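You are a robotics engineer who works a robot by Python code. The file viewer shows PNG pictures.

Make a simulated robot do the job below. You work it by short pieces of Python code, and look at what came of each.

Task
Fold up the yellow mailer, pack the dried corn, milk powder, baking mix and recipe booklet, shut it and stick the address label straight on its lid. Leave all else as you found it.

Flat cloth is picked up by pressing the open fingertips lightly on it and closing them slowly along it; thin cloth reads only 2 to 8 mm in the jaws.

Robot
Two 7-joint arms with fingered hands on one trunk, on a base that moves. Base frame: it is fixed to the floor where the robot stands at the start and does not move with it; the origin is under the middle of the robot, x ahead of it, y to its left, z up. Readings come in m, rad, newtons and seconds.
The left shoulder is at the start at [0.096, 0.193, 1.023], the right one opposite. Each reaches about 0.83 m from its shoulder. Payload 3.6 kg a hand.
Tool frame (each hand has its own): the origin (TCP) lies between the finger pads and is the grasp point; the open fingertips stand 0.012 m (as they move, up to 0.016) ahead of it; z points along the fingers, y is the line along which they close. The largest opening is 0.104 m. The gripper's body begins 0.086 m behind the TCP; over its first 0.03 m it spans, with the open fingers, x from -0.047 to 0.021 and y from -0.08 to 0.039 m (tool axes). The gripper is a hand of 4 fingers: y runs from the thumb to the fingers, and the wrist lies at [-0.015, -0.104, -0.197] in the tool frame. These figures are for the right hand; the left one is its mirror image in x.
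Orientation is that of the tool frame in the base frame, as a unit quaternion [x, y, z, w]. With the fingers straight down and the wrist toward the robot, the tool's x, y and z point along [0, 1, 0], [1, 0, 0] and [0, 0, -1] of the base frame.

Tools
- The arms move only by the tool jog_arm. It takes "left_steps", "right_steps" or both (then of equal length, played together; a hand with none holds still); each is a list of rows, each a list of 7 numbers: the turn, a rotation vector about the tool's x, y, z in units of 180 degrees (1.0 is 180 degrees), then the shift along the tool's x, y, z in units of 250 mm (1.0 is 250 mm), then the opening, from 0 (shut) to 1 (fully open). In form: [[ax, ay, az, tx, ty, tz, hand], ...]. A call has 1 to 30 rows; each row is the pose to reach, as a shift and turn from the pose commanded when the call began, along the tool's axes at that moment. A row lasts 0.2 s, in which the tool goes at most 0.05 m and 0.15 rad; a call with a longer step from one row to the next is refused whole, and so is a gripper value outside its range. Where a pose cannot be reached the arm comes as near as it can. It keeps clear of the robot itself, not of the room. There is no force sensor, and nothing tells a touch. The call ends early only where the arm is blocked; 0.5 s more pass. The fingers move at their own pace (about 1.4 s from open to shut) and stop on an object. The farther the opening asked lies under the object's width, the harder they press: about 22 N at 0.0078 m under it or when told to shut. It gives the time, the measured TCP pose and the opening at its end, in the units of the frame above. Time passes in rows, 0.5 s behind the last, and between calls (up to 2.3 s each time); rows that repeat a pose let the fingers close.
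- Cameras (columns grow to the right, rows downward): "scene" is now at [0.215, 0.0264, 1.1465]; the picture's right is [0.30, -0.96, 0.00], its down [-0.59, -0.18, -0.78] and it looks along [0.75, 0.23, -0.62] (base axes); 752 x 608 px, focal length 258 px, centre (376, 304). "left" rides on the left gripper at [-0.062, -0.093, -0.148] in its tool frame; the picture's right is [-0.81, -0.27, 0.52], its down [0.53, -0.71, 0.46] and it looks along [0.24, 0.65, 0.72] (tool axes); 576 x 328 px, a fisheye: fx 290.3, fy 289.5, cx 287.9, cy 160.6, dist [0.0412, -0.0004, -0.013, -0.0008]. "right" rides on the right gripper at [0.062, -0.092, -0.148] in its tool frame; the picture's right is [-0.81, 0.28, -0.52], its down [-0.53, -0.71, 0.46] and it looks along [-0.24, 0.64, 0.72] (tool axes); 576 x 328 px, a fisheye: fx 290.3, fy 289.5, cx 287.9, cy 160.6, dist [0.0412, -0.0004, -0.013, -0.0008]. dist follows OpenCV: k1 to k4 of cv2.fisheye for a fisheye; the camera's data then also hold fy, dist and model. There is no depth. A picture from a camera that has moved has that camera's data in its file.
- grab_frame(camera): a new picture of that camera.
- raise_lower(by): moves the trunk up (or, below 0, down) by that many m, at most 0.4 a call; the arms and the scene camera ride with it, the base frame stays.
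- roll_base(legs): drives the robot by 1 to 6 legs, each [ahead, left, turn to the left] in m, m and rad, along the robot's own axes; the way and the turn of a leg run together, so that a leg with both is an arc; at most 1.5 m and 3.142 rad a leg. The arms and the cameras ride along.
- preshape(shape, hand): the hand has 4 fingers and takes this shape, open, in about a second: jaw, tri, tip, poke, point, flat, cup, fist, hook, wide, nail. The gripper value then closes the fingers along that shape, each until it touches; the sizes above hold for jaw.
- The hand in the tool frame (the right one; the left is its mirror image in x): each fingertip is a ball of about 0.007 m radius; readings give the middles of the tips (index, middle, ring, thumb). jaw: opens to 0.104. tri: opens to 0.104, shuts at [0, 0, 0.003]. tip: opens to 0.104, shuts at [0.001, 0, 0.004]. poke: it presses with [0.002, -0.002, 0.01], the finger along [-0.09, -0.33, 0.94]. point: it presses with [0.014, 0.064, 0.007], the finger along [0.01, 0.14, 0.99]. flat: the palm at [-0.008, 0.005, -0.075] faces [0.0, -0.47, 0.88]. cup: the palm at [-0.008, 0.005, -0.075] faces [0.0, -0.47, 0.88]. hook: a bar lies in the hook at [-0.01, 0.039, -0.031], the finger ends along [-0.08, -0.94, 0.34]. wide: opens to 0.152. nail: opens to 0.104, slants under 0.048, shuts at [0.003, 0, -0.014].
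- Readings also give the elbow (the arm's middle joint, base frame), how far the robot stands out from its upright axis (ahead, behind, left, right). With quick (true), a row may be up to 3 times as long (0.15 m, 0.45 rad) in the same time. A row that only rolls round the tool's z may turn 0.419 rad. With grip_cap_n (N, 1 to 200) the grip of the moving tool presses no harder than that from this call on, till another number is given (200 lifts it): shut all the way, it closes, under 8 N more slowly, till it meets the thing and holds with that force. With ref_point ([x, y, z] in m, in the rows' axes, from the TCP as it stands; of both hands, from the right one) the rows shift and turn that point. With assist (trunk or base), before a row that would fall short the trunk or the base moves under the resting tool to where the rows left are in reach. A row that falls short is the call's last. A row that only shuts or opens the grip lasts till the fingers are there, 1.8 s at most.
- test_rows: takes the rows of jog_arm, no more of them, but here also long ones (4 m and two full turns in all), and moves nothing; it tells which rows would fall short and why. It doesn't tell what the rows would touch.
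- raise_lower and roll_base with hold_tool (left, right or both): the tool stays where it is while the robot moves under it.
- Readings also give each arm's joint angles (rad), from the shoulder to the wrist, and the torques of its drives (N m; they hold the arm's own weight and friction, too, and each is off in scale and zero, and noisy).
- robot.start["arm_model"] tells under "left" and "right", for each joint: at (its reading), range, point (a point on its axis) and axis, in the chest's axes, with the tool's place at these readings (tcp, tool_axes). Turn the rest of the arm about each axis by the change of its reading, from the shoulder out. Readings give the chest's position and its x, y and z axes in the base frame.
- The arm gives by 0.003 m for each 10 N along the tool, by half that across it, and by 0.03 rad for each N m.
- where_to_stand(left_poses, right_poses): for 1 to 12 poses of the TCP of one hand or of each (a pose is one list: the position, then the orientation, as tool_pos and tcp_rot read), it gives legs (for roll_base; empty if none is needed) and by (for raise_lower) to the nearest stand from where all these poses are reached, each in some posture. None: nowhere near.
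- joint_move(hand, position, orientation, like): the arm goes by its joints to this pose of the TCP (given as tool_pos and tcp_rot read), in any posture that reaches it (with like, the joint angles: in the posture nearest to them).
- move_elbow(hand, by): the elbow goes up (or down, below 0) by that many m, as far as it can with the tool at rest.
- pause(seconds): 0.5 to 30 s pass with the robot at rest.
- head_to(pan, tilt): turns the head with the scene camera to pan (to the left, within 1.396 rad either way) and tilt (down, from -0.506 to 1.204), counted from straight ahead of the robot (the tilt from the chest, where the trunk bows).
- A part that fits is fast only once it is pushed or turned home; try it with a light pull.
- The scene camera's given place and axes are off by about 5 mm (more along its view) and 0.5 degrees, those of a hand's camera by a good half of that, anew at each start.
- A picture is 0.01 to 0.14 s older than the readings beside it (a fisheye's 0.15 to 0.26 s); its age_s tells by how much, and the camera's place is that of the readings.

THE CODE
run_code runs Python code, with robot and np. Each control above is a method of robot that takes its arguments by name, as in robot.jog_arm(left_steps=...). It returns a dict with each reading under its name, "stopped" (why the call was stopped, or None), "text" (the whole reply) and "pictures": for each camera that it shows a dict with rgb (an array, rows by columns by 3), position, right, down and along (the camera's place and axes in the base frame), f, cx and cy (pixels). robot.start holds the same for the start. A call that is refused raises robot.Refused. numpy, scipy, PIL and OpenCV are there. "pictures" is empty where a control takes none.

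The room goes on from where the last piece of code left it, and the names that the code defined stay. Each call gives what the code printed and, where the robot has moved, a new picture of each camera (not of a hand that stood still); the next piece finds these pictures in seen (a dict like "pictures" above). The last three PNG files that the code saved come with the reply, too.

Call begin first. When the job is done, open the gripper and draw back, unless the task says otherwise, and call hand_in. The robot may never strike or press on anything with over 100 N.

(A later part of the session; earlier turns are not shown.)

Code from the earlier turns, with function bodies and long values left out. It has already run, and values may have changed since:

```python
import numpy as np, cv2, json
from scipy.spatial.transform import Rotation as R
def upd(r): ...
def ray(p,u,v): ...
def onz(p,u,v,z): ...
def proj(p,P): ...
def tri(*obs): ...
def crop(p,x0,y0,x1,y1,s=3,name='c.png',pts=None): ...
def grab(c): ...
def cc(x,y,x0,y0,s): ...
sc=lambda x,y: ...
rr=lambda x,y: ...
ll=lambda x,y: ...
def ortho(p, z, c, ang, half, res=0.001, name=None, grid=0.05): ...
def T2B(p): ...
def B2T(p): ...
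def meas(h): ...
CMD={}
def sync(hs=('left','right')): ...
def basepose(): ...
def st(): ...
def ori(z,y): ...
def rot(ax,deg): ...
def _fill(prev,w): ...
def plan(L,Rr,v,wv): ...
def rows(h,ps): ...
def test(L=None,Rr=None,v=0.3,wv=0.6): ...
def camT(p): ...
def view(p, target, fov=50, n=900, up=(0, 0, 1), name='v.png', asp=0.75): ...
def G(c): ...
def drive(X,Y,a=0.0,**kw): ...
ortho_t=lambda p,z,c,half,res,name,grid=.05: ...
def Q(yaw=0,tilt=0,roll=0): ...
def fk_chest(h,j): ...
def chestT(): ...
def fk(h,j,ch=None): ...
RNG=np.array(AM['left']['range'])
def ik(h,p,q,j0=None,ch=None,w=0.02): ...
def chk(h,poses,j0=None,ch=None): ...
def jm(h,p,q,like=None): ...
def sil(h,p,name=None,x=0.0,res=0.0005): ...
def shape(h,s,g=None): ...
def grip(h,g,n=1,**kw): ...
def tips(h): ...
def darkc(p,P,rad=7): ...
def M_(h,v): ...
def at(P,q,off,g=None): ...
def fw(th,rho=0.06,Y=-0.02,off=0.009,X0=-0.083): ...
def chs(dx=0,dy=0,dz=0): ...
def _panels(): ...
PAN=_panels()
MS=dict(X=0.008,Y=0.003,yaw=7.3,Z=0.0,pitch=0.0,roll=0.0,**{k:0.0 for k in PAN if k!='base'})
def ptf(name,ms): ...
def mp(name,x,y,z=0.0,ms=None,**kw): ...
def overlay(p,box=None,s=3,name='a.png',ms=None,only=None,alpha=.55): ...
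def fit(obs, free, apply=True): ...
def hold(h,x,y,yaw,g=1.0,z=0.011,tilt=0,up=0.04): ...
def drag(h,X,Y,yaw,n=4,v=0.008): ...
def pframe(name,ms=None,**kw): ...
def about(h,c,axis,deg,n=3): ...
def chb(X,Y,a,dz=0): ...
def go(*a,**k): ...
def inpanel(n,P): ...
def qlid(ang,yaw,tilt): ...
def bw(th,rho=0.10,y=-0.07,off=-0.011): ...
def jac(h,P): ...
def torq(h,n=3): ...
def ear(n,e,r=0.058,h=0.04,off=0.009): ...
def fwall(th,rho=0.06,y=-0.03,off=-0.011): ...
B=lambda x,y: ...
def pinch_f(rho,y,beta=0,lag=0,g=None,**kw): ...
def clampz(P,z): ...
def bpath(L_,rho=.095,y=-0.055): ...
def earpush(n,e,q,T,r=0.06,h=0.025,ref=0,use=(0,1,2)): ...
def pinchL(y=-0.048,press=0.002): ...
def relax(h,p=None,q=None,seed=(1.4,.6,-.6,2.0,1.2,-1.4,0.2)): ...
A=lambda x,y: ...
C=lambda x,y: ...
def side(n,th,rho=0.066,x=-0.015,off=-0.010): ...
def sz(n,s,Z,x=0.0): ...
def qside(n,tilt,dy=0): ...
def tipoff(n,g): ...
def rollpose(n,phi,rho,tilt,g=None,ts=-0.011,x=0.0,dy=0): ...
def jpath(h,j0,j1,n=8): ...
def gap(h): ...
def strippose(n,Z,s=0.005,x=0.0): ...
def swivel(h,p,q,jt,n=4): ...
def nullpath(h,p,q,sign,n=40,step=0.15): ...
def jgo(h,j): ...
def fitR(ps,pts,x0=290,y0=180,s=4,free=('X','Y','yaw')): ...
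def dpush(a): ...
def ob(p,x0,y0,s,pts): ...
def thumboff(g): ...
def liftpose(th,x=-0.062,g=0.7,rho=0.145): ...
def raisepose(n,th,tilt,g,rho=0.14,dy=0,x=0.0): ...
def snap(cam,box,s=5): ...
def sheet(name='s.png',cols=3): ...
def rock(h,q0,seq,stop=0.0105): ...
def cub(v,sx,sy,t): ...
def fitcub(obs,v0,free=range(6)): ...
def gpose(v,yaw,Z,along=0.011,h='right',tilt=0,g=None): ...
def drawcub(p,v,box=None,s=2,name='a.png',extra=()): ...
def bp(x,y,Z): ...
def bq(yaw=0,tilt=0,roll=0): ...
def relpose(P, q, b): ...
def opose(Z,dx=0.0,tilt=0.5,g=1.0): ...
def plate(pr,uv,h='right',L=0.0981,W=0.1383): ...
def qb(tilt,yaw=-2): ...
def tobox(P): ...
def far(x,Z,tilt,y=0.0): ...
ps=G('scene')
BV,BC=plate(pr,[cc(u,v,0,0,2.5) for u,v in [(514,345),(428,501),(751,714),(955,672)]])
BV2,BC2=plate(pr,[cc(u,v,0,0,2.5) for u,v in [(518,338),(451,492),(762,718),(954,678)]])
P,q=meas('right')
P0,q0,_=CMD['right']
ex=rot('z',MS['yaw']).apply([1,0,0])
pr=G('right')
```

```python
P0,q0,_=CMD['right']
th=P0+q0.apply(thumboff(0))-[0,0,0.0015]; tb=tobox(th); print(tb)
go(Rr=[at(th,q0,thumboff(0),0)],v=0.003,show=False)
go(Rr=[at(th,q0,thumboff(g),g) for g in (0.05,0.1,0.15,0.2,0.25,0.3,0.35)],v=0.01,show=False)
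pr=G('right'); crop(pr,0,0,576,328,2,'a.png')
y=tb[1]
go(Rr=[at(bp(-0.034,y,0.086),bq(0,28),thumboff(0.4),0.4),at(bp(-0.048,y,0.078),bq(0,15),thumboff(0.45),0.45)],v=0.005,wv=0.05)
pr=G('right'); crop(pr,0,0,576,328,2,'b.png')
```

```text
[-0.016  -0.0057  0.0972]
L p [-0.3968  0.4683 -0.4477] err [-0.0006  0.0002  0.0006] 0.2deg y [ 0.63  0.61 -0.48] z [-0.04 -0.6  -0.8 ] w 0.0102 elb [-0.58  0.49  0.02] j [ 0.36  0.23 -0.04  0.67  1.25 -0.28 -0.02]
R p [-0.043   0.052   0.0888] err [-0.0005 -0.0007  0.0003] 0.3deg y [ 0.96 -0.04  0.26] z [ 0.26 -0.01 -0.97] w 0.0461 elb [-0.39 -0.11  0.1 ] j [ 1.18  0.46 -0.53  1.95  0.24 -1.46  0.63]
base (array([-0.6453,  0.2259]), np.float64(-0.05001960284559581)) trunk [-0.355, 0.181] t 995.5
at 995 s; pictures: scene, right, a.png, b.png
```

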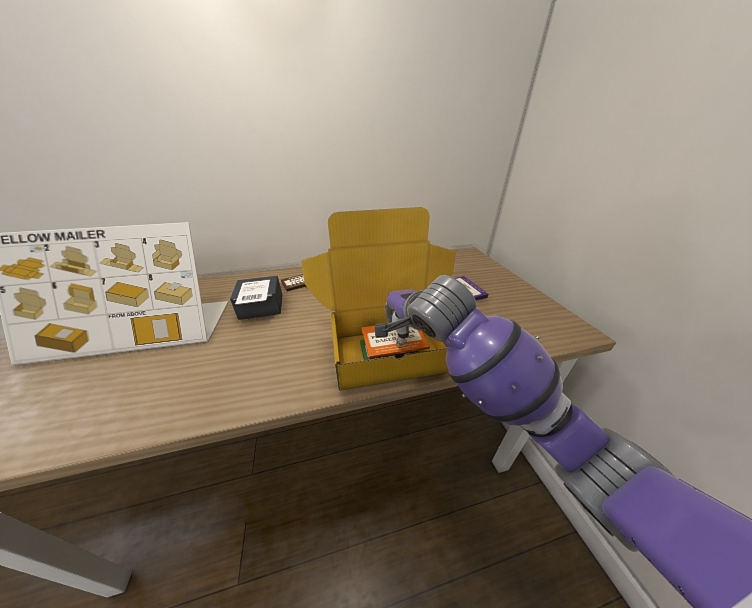

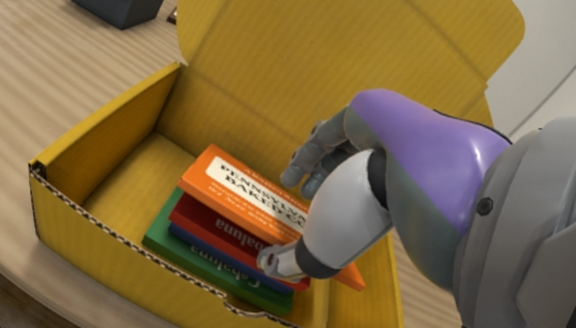

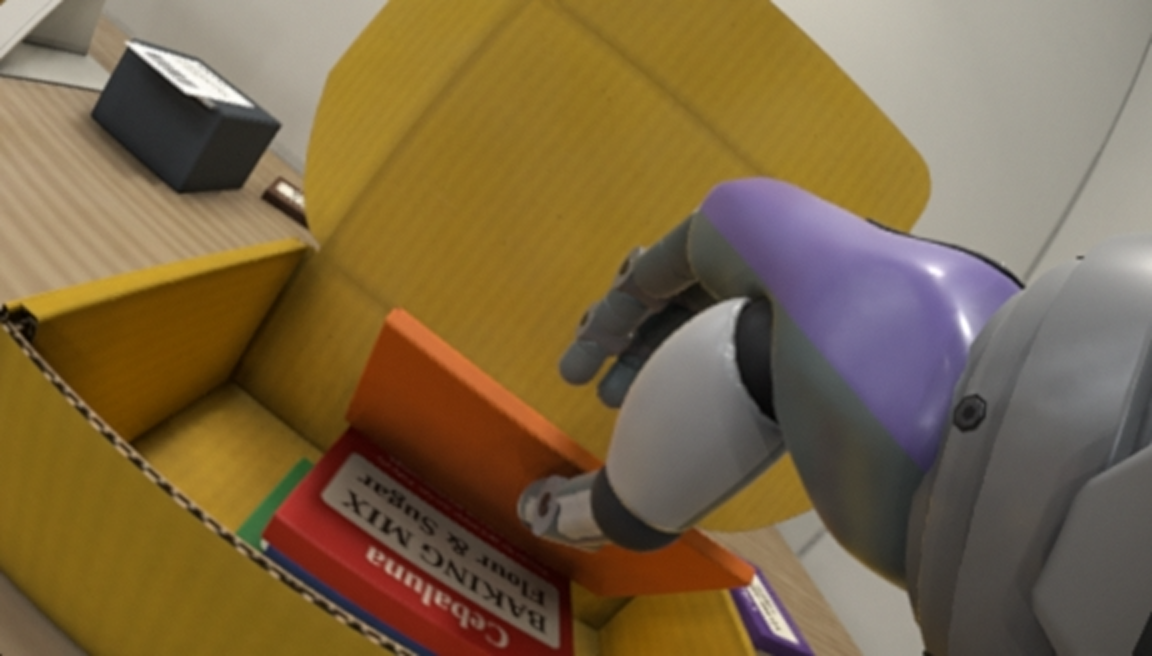

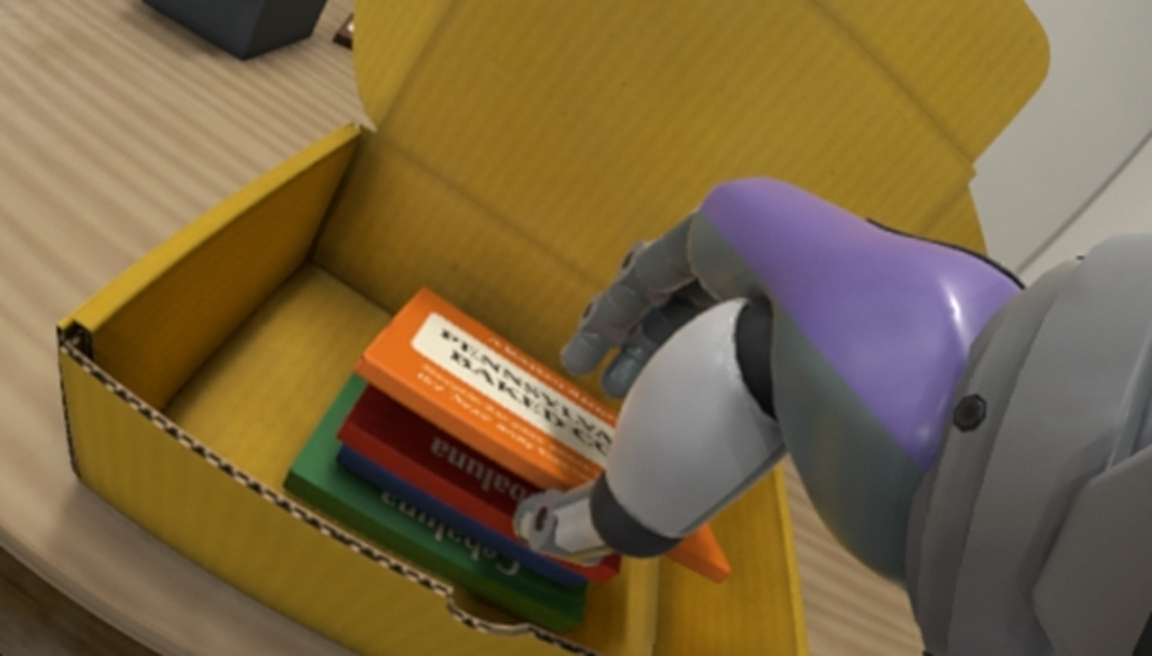

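```python
go(Rr=[at(bp(-0.052,y,0.070),bq(0,8),thumboff(0.5),0.5),at(bp(-0.060,y,0.070),bq(0,3),thumboff(0.55),0.55)],v=0.003,wv=0.04)
pr=G('right'); crop(pr,0,0,576,328,2,'b.png')
```

```text
L p [-0.3968  0.4683 -0.4477] err [-0.0006  0.0002  0.0006] 0.2deg y [ 0.63  0.61 -0.48] z [-0.04 -0.6  -0.8 ] w 0.0102 elb [-0.58  0.49  0.02] j [ 0.36  0.23 -0.04  0.67  1.25 -0.28 -0.02]
R p [-0.0495  0.0513  0.0733] err [-0.0018 -0.0017 -0.0011] 0.3deg y [ 1.   -0.05  0.05] z [ 0.05 -0.   -1.  ] w 0.0572 elb [-0.37 -0.09  0.12] j [ 1.26  0.42 -0.52  1.82  0.37 -1.61  0.57]
base (array([-0.6453,  0.2259]), np.float64(-0.05001960284559581)) trunk [-0.355, 0.181] t 997.1
at 997 s; pictures: scene, right, b.png
```

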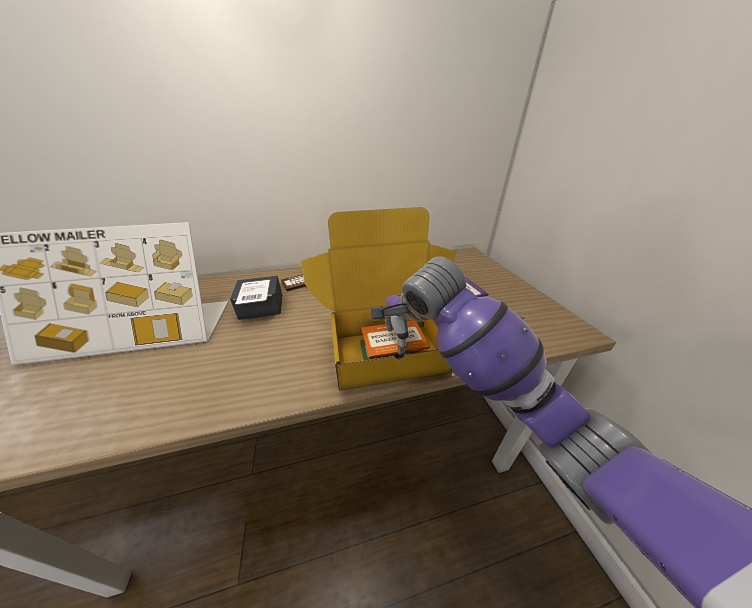

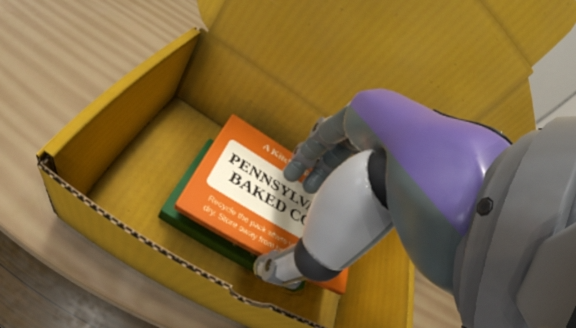

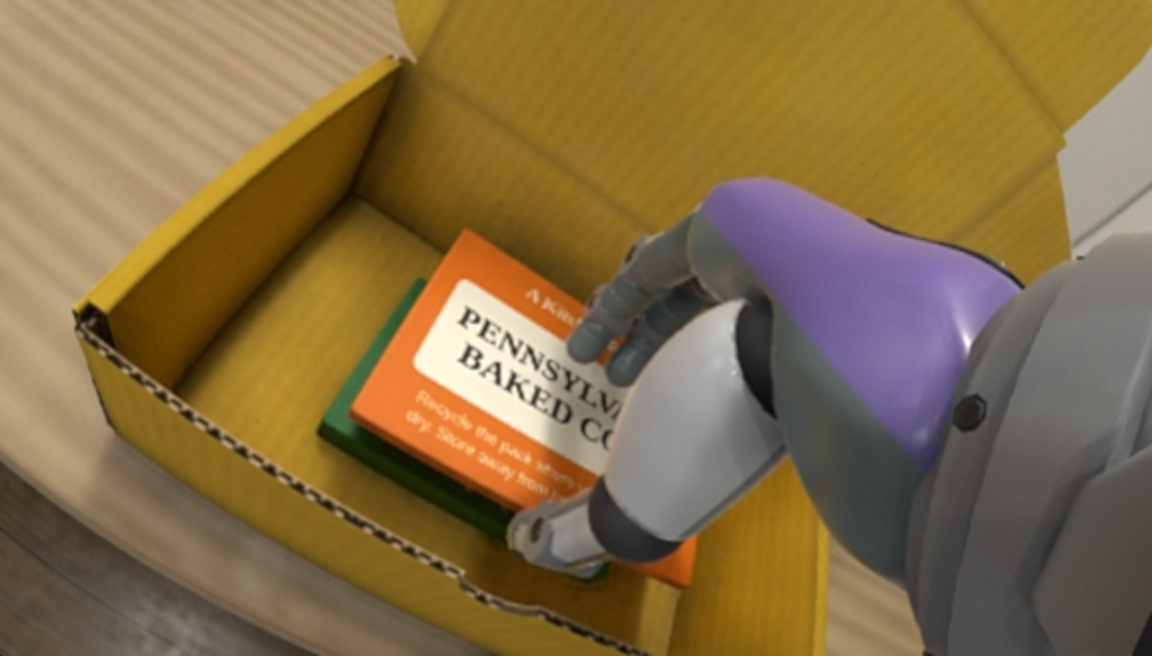

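```python
print([tobox(onz(pr,*cc(u,v,0,0,2),0.049)).round(4) for u,v in [(468,229),(350,411),(692,580)]])
P,q,g=CMD['right']
go(Rr=[(P+[0,0,0.06],q,g),(bp(-0.05,-0.01,0.17),bq(0,10),g)],v=0.015)
pr=G('right'); overlay(pr,None,2.5,'b.png')
ortho(pr,0.049,bp(0,0,0),np.radians(MS['yaw']),(0.11,0.15),0.0003,'a.png',0.02);
```

```text
[array([0.0515, 0.0555, 0.049 ]), array([-0.0456,  0.0564,  0.049 ]), array([-0.0411, -0.0836,  0.049 ])]
L p [-0.3968  0.4683 -0.4476] err [-0.0007  0.0001  0.0007] 0.2deg y [ 0.63  0.61 -0.48] z [-0.04 -0.6  -0.8 ] w 0.0102 elb [-0.58  0.49  0.02] j [ 0.36  0.23 -0.04  0.67  1.25 -0.28 -0.02]
R p [-0.0754  0.0494  0.1697] err [-0.0011 -0.0006 -0.0003] 0.3deg y [ 0.98 -0.05  0.17] z [ 0.17 -0.01 -0.99] w 0.0574 elb [-0.36 -0.1   0.14] j [ 1.35  0.44 -0.46  2.04  0.41 -1.8   0.6 ]
base (array([-0.6453,  0.2259]), np.float64(-0.05001960284559581)) trunk [-0.355, 0.181] t 999.0
at 999 s; pictures: scene, right, b.png, a.png
```

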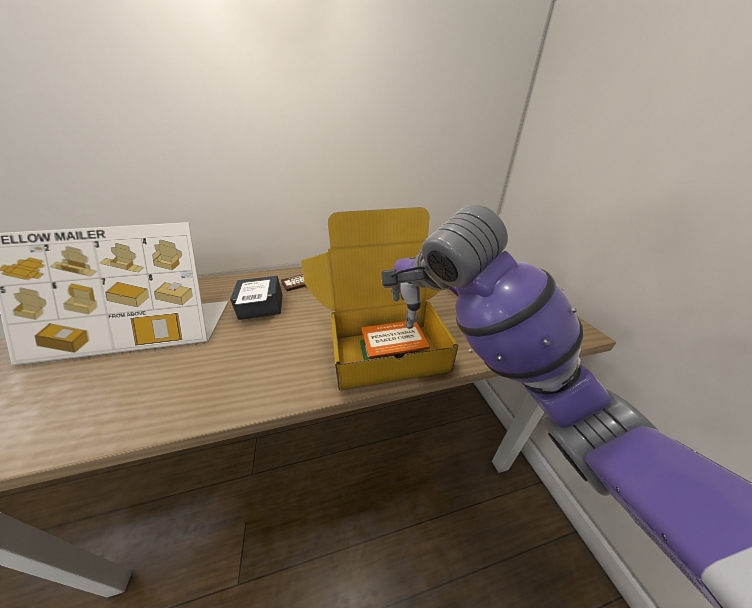

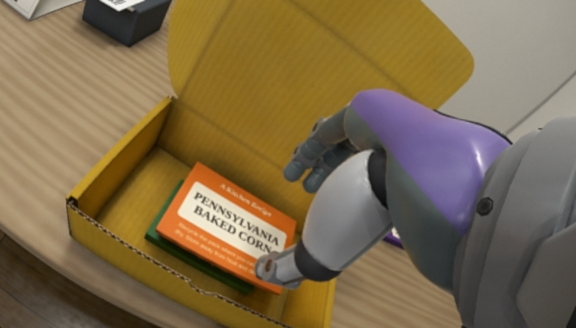

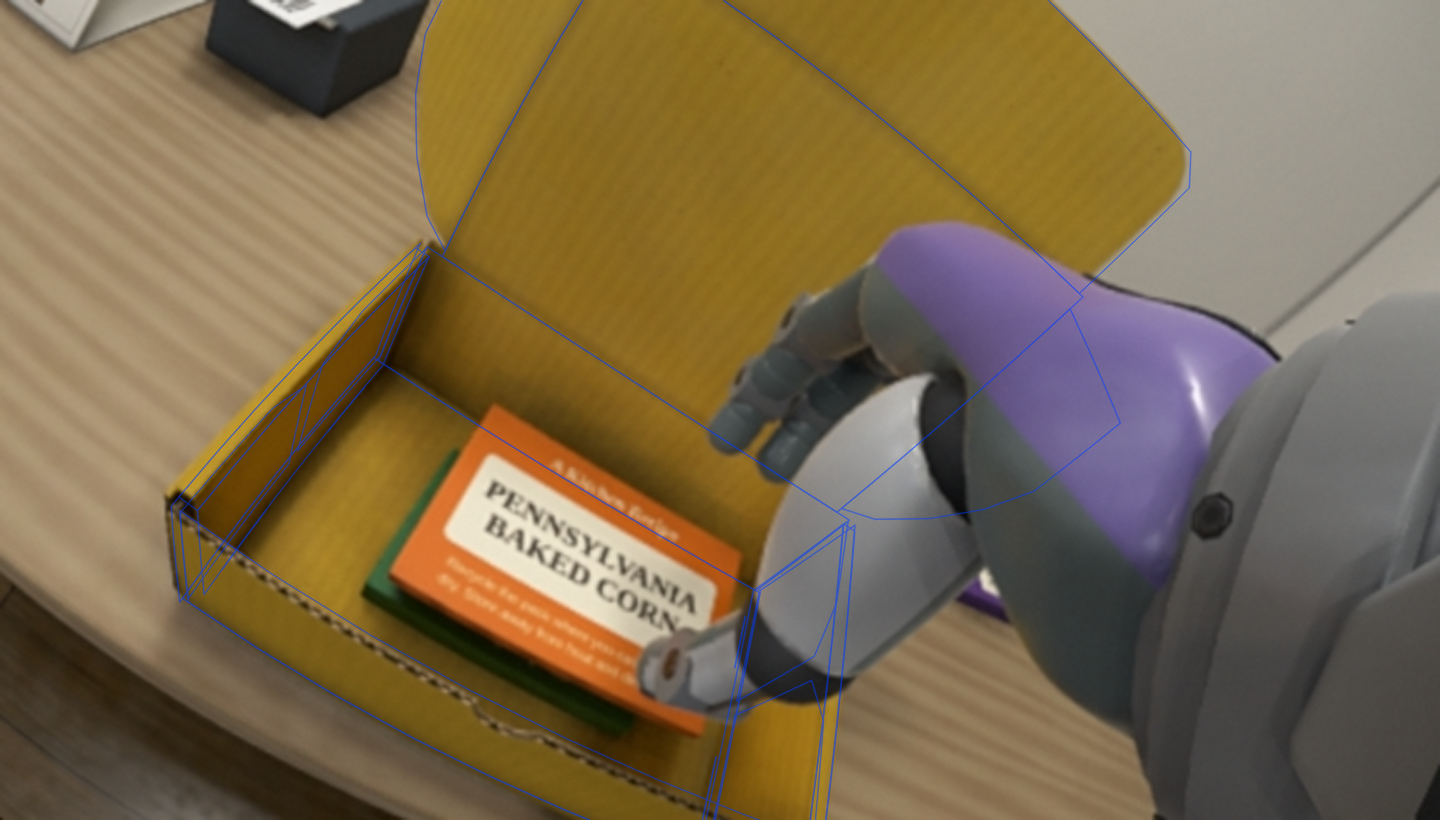

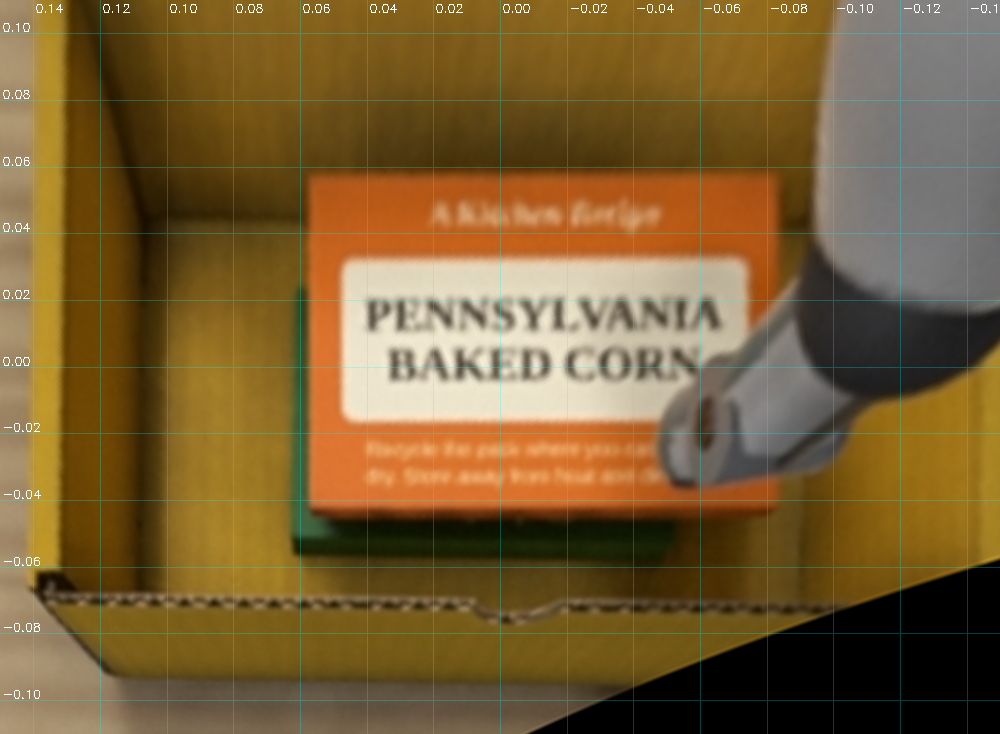

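```python
for k in ('b','lid','t','dR','dL','f'): print(k,PAN[k])
print(tobox(mp('dR',0.3,-0.187)),tobox(mp('lid',0.3205,0)),tobox(mp('lid',0.1605,0)))
```

```text
b ('base', (0.08, 0), (0, -1), [(0.08, -0.122), (0.08, 0.122), (0.1605, 0.122), (0.1605, -0.122)])
lid ('b', (0.1605, 0), (0, -1), [(0.1605, -0.1135), (0.1605, 0.1135), (0.3205, 0.1135), (0.3205, -0.1135)])
t ('lid', (0.3205, 0), (0, -1), [(0.3205, -0.111), (0.3205, 0.111), (0.384, 0.111), (0.394, 0.1), (0.394, -0.1), (0.384, -0.111)])
dR ('lid', (0, -0.1135), (-1, 0), [(0.164, -0.1135), (0.168, -0.133), (0.185, -0.156), (0.207, -0.175), (0.232, -0.187), (0.289, -0.187), (0.313, -0.1135)])
dL ('lid', (0, 0.1135), (1, 0), [(0.164, 0.1135), (0.168, 0.133), (0.185, 0.156), (0.207, 0.175), (0.232, 0.187), (0.289, 0.187), (0.313, 0.1135)])
f ('base', (-0.08, 0), (0, 1), [(-0.08, -0.122), (-0.08, 0.122), (-0.1612, 0.122), (-0.1612, -0.122)])
[ 0.1047 -0.1865  0.2211] [ 0.098  -0.      0.2423] [ 0.0842 -0.      0.0829]
at 999 s; pictures: none, as the robot has not moved
```

```python
def pdust(n,th,r=0.045,s=0.278,beta=0,g=None,lead=0,**kw):
    sg=1 if n=='dL' else -1
    M=pframe(n,**{n:th+lead},**kw)
    z=-M[:,0]*np.cos(np.radians(beta))-sg*M[:,1]*np.sin(np.radians(beta))   # beta>0: fingers lean toward the crease
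    y=-M[:,2]
    return mp(n,s,sg*(0.1135+r),0.0,**{n:th},**kw), R.from_matrix(np.c_[np.cross(y,z),y,z]), g
def scan(h,poses,ch,seed):
    j=np.array(seed,float); out=[]; 
    for p,q,*_ in poses:
        j,e,a,pts=ik(h,p,q,j,ch); out.append((e,a,np.min(np.minimum(j-RNG[:,0],RNG[:,1]-j)),j.copy(),pts[3]))
    return out
for b in [(-0.40,0.10,0),(-0.40,0.25,-20),(-0.35,0.30,-35),(-0.40,0.35,-35),(-0.30,0.40,-50),(-0.42,0.30,-45)]:
    for beta in (0,25):
        o=scan('right',[pdust('dR',t,beta=beta) for t in (-6,20,45,70,90,105)],chb(*b,dz=0.17),(1.3,.5,-.6,2.0,1.0,-1.5,0.3))
        print(b,beta,' '.join('%.3f/%.2f'%(x[0],x[2]) for x in o),o[-1][3].round(2),o[-1][4].round(2))
```

```text
(-0.4, 0.1, 0) 0 0.000/0.28 0.000/0.04 0.000/0.01 0.000/0.01 0.003/0.01 0.002/0.01 [ 2.62  0.1  -2.56  1.79  2.12 -1.33  2.99] [-0.04 -0.11  0.62]
(-0.4, 0.1, 0) 25 0.000/0.39 0.000/0.13 0.000/0.03 0.000/0.01 0.000/0.01 0.008/0.01 [ 0.62 -0.39 -0.36  2.09 -1.31 -2.    1.61] [-0.27  0.04  0.21]
(-0.4, 0.25, -20) 0 0.000/0.59 0.000/0.34 0.000/0.04 0.000/0.01 0.000/0.01 0.000/0.01 [ 2.05  0.38 -1.77  1.61  1.32 -2.    2.73] [-0.14 -0.14  0.47]
(-0.4, 0.25, -20) 25 0.000/0.64 0.000/0.58 0.000/0.36 0.000/0.09 0.000/0.01 0.000/0.01 [ 0.83 -0.25 -0.36  1.95 -0.99 -2.    1.48] [-0.26  0.09  0.21]
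(-0.35, 0.3, -35) 0 0.000/0.60 0.000/0.41 0.000/0.13 0.000/0.01 0.000/0.01 0.000/0.01 [ 2.02  0.23 -1.74  1.58  1.21 -2.    2.58] [-0.17 -0.12  0.46]
(-0.35, 0.3, -35) 25 0.000/0.58 0.000/0.60 0.000/0.44 0.000/0.19 0.000/0.01 0.000/0.01 [ 0.86 -0.2  -0.54  1.94 -0.83 -2.    1.47] [-0.26  0.09  0.21]
(-0.4, 0.35, -35) 0 0.000/0.68 0.000/0.54 0.000/0.29 0.000/0.04 0.000/0.01 0.002/0.01 [ 1.25 -0.39 -0.19  1.27 -0.94 -2.    1.21] [-0.2   0.13  0.29]
(-0.4, 0.35, -35) 25 0.000/0.60 0.000/0.66 0.000/0.54 0.000/0.32 0.000/0.13 0.000/0.01 [ 1.11 -0.04 -0.58  1.69 -0.51 -2.    1.67] [-0.28  0.06  0.24]
(-0.3, 0.4, -50) 0 0.000/0.66 0.000/0.56 0.000/0.34 0.000/0.09 0.000/0.01 0.000/0.01 [ 1.14 -0.39 -0.36  1.44 -0.87 -2.    1.06] [-0.18  0.16  0.27]
(-0.3, 0.4, -50) 25 0.000/0.53 0.000/0.60 0.000/0.55 0.000/0.38 0.000/0.21 0.000/0.08 [ 1.02 -0.05 -0.63  1.83 -0.49 -1.92  1.5 ] [-0.27  0.11  0.23]
(-0.42, 0.3, -45) 0 0.000/0.46 0.000/0.48 0.000/0.33 0.000/0.09 0.000/0.01 0.000/0.01 [ 1.84 -0.26 -1.45  0.89  0.73 -2.    2.1 ] [-0.22 -0.02  0.42]
(-0.42, 0.3, -45) 25 0.000/0.37 0.000/0.49 0.000/0.45 0.000/0.34 0.000/0.18 0.000/0.07 [ 1.16 -0.31 -0.75  1.44 -0.57 -1.94  1.75] [-0.29  0.06  0.27]
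at 999 s; pictures: none, as the robot has not moved
```

```python
for b,dz in [((-0.45,0.10,0),0.1),((-0.50,0.15,-10),0.1),((-0.45,0.20,-20),0.1),((-0.45,0.25,-25),0.1),((-0.45,0.20,-20),0.17)]:
    for beta in (50,65):
        o=scan('right',[pdust('dR',t,beta=beta,lead=l) for t,l in ((-6,0),(20,10),(45,12),(70,12),(90,12),(110,12))],chb(*b,dz=dz),(1.0,.6,-.3,1.8,1.0,-1.0,0.3))
        print(b,dz,beta,' '.join('%.3f/%.2f'%(x[0],x[2]) for x in o),o[0][3].round(2),o[-1][3].round(2),o[-1][4].round(2))
```

```text
(-0.45, 0.1, 0) 0.1 50 0.000/0.67 0.000/0.16 0.006/0.01 0.000/0.06 0.000/0.01 0.008/0.01 [ 0.82  0.76 -0.    1.85  1.43 -1.23  0.55] [ 0.8  -0.39 -0.44  1.88 -1.52 -2.    2.04] [-0.27  0.04  0.15]
(-0.45, 0.1, 0) 0.1 65 0.000/0.77 0.000/0.19 0.008/0.01 0.000/0.01 0.000/0.01 0.000/0.01 [ 0.74  0.65  0.11  1.75  1.59 -1.21  0.46] [ 0.73 -0.39 -0.49  1.82 -1.64 -1.9   2.27] [-0.29  0.04  0.15]
(-0.5, 0.15, -10) 0.1 50 0.000/0.66 0.000/0.51 0.000/0.29 0.000/0.23 0.000/0.05 0.002/0.01 [ 1.24  0.54 -0.24  1.38  1.39 -1.35  0.31] [ 1.03 -0.39 -0.44  1.58 -1.31 -2.    2.11] [-0.28  0.05  0.18]
(-0.5, 0.15, -10) 0.1 65 0.000/0.66 0.000/0.53 0.000/0.25 0.000/0.01 0.000/0.01 0.000/0.01 [ 1.18  0.47 -0.12  1.26  1.54 -1.34  0.25] [ 0.91 -0.39 -0.49  1.59 -1.46 -1.83  2.32] [-0.31  0.05  0.17]
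(-0.45, 0.2, -20) 0.1 50 0.000/0.58 0.000/0.54 0.000/0.27 0.000/0.29 0.000/0.11 0.000/0.01 [ 1.3   0.46 -0.29  1.32  1.41 -1.43  0.21] [ 0.94 -0.38 -0.57  1.71 -1.28 -2.    2.02] [-0.27  0.07  0.17]
(-0.45, 0.2, -20) 0.1 65 0.000/0.56 0.000/0.57 0.000/0.25 0.000/0.01 0.000/0.01 0.000/0.01 [ 1.26  0.4  -0.18  1.18  1.55 -1.45  0.17] [ 0.77 -0.39 -0.59  1.74 -1.46 -1.74  2.24] [-0.31  0.09  0.15]
(-0.45, 0.25, -25) 0.1 50 0.000/0.50 0.000/0.63 0.000/0.40 0.000/0.35 0.000/0.22 0.000/0.05 [ 1.46  0.35 -0.29  1.03  1.39 -1.5   0.03] [ 0.99 -0.33 -0.57  1.69 -1.16 -1.95  2.01] [-0.28  0.08  0.17]
(-0.45, 0.25, -25) 0.1 65 0.000/0.46 0.000/0.58 0.000/0.29 0.000/0.01 0.000/0.01 0.000/0.01 [ 1.46  0.3  -0.17  0.82  1.49 -1.55 -0.02] [ 0.79 -0.39 -0.54  1.73 -1.4  -1.63  2.2 ] [-0.32  0.12  0.15]
(-0.45, 0.2, -20) 0.17 50 0.000/0.65 0.000/0.63 0.000/0.37 0.000/0.14 0.000/0.01 0.000/0.01 [ 1.22  0.41 -0.28  1.21  1.39 -1.36  0.05] [ 0.81 -0.39 -0.52  1.61 -1.29 -1.83  2.19] [-0.31  0.08  0.22]
(-0.45, 0.2, -20) 0.17 65 0.000/0.59 0.000/0.53 0.000/0.11 0.000/0.01 0.000/0.01 0.000/0.01 [ 1.22  0.34 -0.15  1.01  1.52 -1.42 -0.03] [ 0.67 -0.39 -0.53  1.6  -1.48 -1.62  2.44] [-0.34  0.1   0.21]
at 999 s; pictures: none, as the robot has not moved
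```

```python
go(Rr=[(bp(-0.07,-0.12,0.17),bq(10,20),0.45),(bp(-0.05,-0.24,0.16),bq(40,30),0.45)],v=0.025,wv=0.12,show=False)
upd(robot.raise_lower(by=0.1)); sync()
drive(-0.52,0.17,np.radians(-12),hold_tool='right')
CMD['right']=(CMD['right'][0],CMD['right'][1],0.45)
P,q,_=pdust('dR',-6,beta=55,s=0.272)
pre=(P-q.apply([0,0,0.07]),q,0.45); print(tobox(pre[0]))
test(Rr=[pre,(P,q,0.45)]+[pdust('dR',t,beta=55,s=0.272,lead=12,g=0) for t in (20,40,60,80,95)])
```

```text
L p [-0.2388  0.3722 -0.3491] err [0. 0. 0.] 0.0deg y [ 0.72  0.5  -0.48] z [-0.13 -0.58 -0.8 ] w 0.0102 elb [-0.41  0.41  0.12] j [ 0.31  0.18  0.11  0.55  1.23 -0.32 -0.18]
R p [-0.0847 -0.1801  0.2593] err [0. 0. 0.] 0.0deg y [0.69 0.53 0.49] z [ 0.39  0.3  -0.87] w 0.047 elb [-0.47 -0.27  0.22] j [ 0.67  0.78  0.18  1.9   1.57 -1.24 -0.6 ]
base (array([-0.5195,  0.1706]), np.float64(-0.20701960284559573)) trunk [-0.455, 0.081] t 1008.1
[ 0.1079 -0.2153  0.2331]
every row is in reach
right fingertips at the last pose, as now bent (base frame): [[0.776, -0.053, 1.002], [0.766, -0.058, 0.989], [0.753, -0.064, 0.979], [0.748, 0.002, 0.997]]
at 1008 s; pictures: scene, right, left
```

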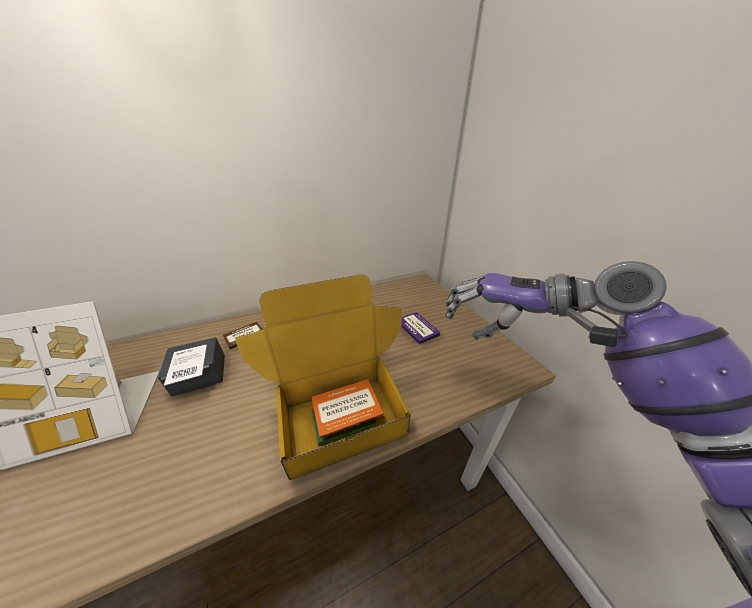

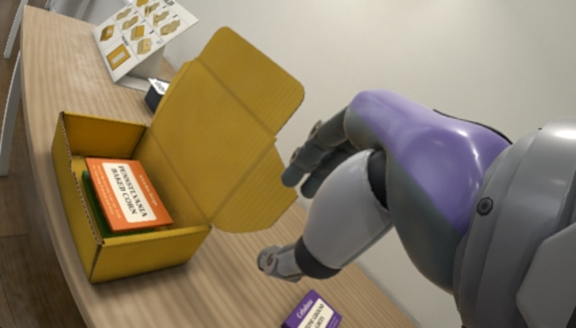

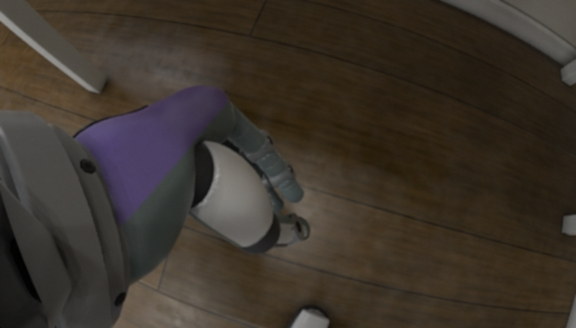

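```python
P,q,_=pdust('dR',-6,beta=55,s=0.272)
go(Rr=[(P-q.apply([0,0,0.11])+[-0.03,0,0],q,0.45),(P-q.apply([0,0,0.07]),q,0.45)],v=0.02,wv=0.1)
pr=G('right'); overlay(pr,None,2.5,'b.png')
ps=G('scene'); overlay(ps,(220,240,480,500),4,'a.png');
```

```text
L p [-0.239   0.3724 -0.349 ] err [-0.0002  0.0003  0.0001] 0.1deg y [ 0.72  0.5  -0.48] z [-0.13 -0.58 -0.8 ] w 0.0102 elb [-0.41  0.4   0.12] j [ 0.31  0.18  0.11  0.55  1.23 -0.32 -0.18]
R p [ 0.0716 -0.1622  0.2339] err [-0.0017  0.0007  0.0008] 0.2deg y [ 0.99  0.06 -0.09] z [-0.1   0.82 -0.56] w 0.047 elb [-0.27 -0.21  0.33] j [ 1.51  0.45 -0.29  0.61  1.48 -1.45 -0.08]
base (array([-0.5195,  0.1706]), np.float64(-0.20701960284559573)) trunk [-0.455, 0.081] t 1012.0
at 1012 s; pictures: scene, right, b.png, a.png
```

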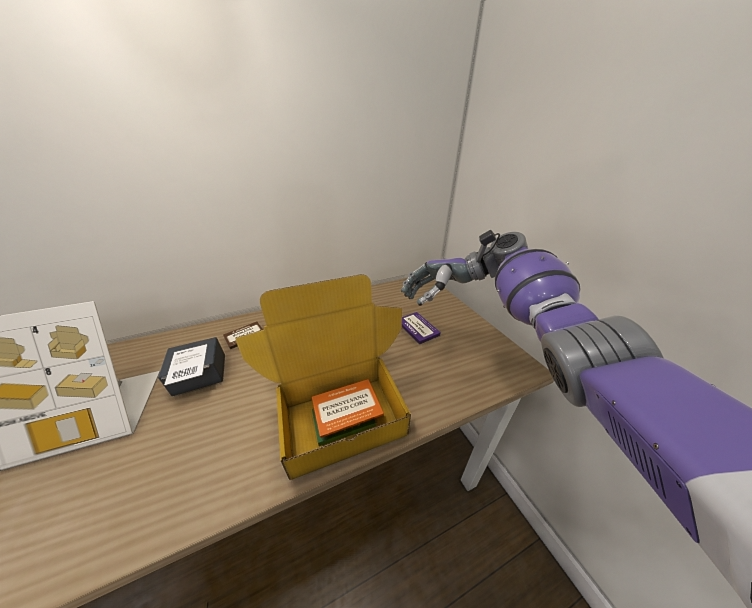

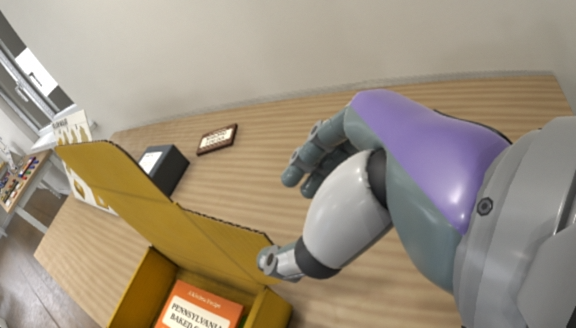

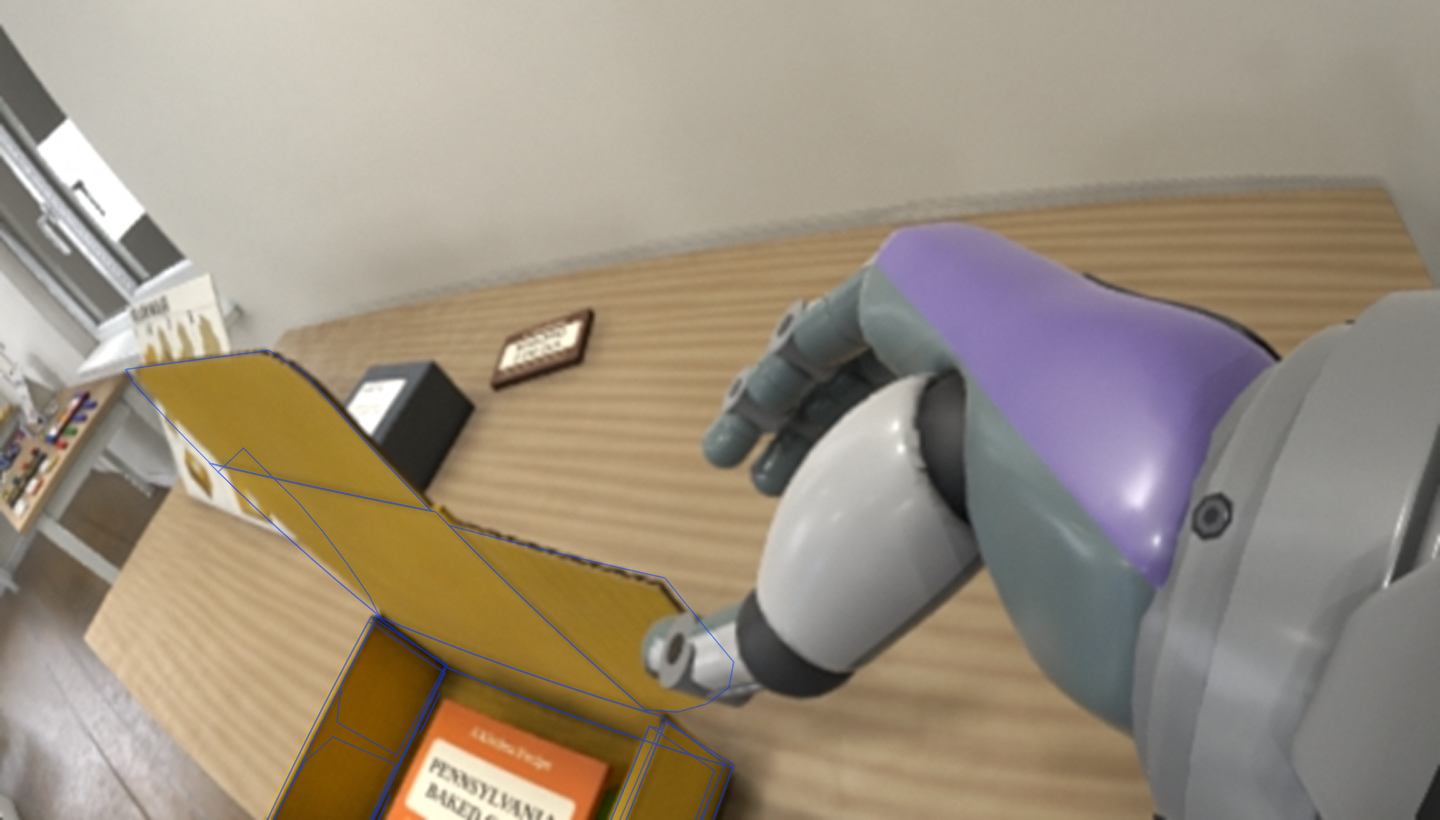

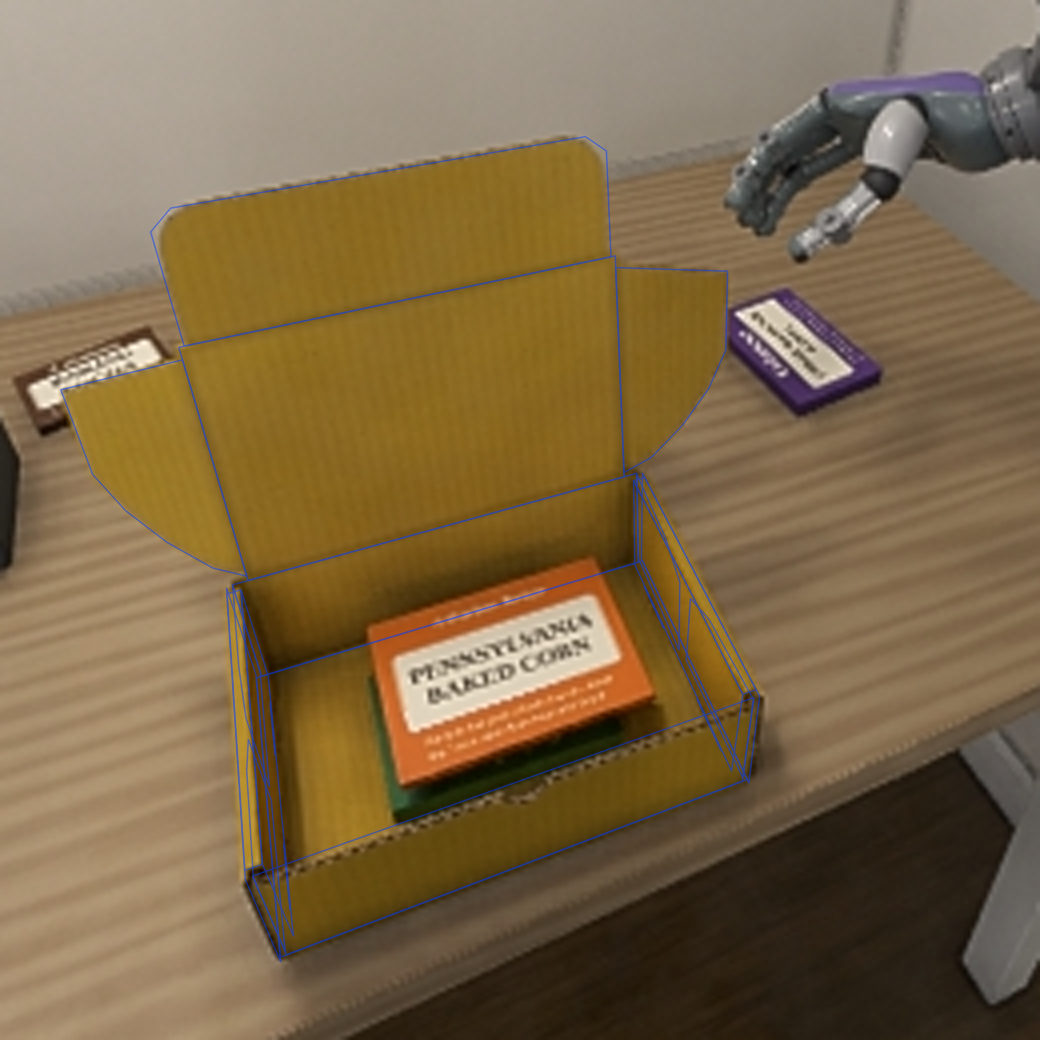

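```python
go(Rr=[(P,q,0.35)],v=0.012,show=False)
print(grip('right',0.1,1,grip_cap_n=18),grip('right',0.0,2,grip_cap_n=18))
pr=G('right'); overlay(pr,None,2,'c.png')
go(Rr=[pdust('dR',t,beta=55,s=0.272,lead=l,g=0) for t,l in ((3,6),(12,10),(22,12),(31,12),(40,12))],v=0.01,wv=0.08)
MS['dR']=40
pr=G('right'); overlay(pr,None,2,'b.png')
ps=G('scene'); overlay(ps,(220,240,480,500),4,'a.png');
```

```text
0.0104 0.0011
L p [-0.239   0.3724 -0.3489] err [-0.0002  0.0002  0.0002] 0.1deg y [ 0.72  0.5  -0.48] z [-0.13 -0.58 -0.8 ] w 0.0102 elb [-0.41  0.41  0.12] j [ 0.3   0.18  0.11  0.56  1.22 -0.32 -0.16]
R p [ 0.0334 -0.0933  0.1964] err [-0.0003  0.0002 -0.0001] 0.7deg y [ 0.58 -0.81 -0.04] z [ 0.62  0.47 -0.62] w 0.0005 elb [-0.39 -0.16  0.16] j [ 0.77  0.37 -0.27  2.    0.19 -1.25  1.5 ]
base (array([-0.5195,  0.1706]), np.float64(-0.20701960284559573)) trunk [-0.455, 0.081] t 1019.8
at 1020 s; pictures: scene, right, c.png, b.png, a.png
```

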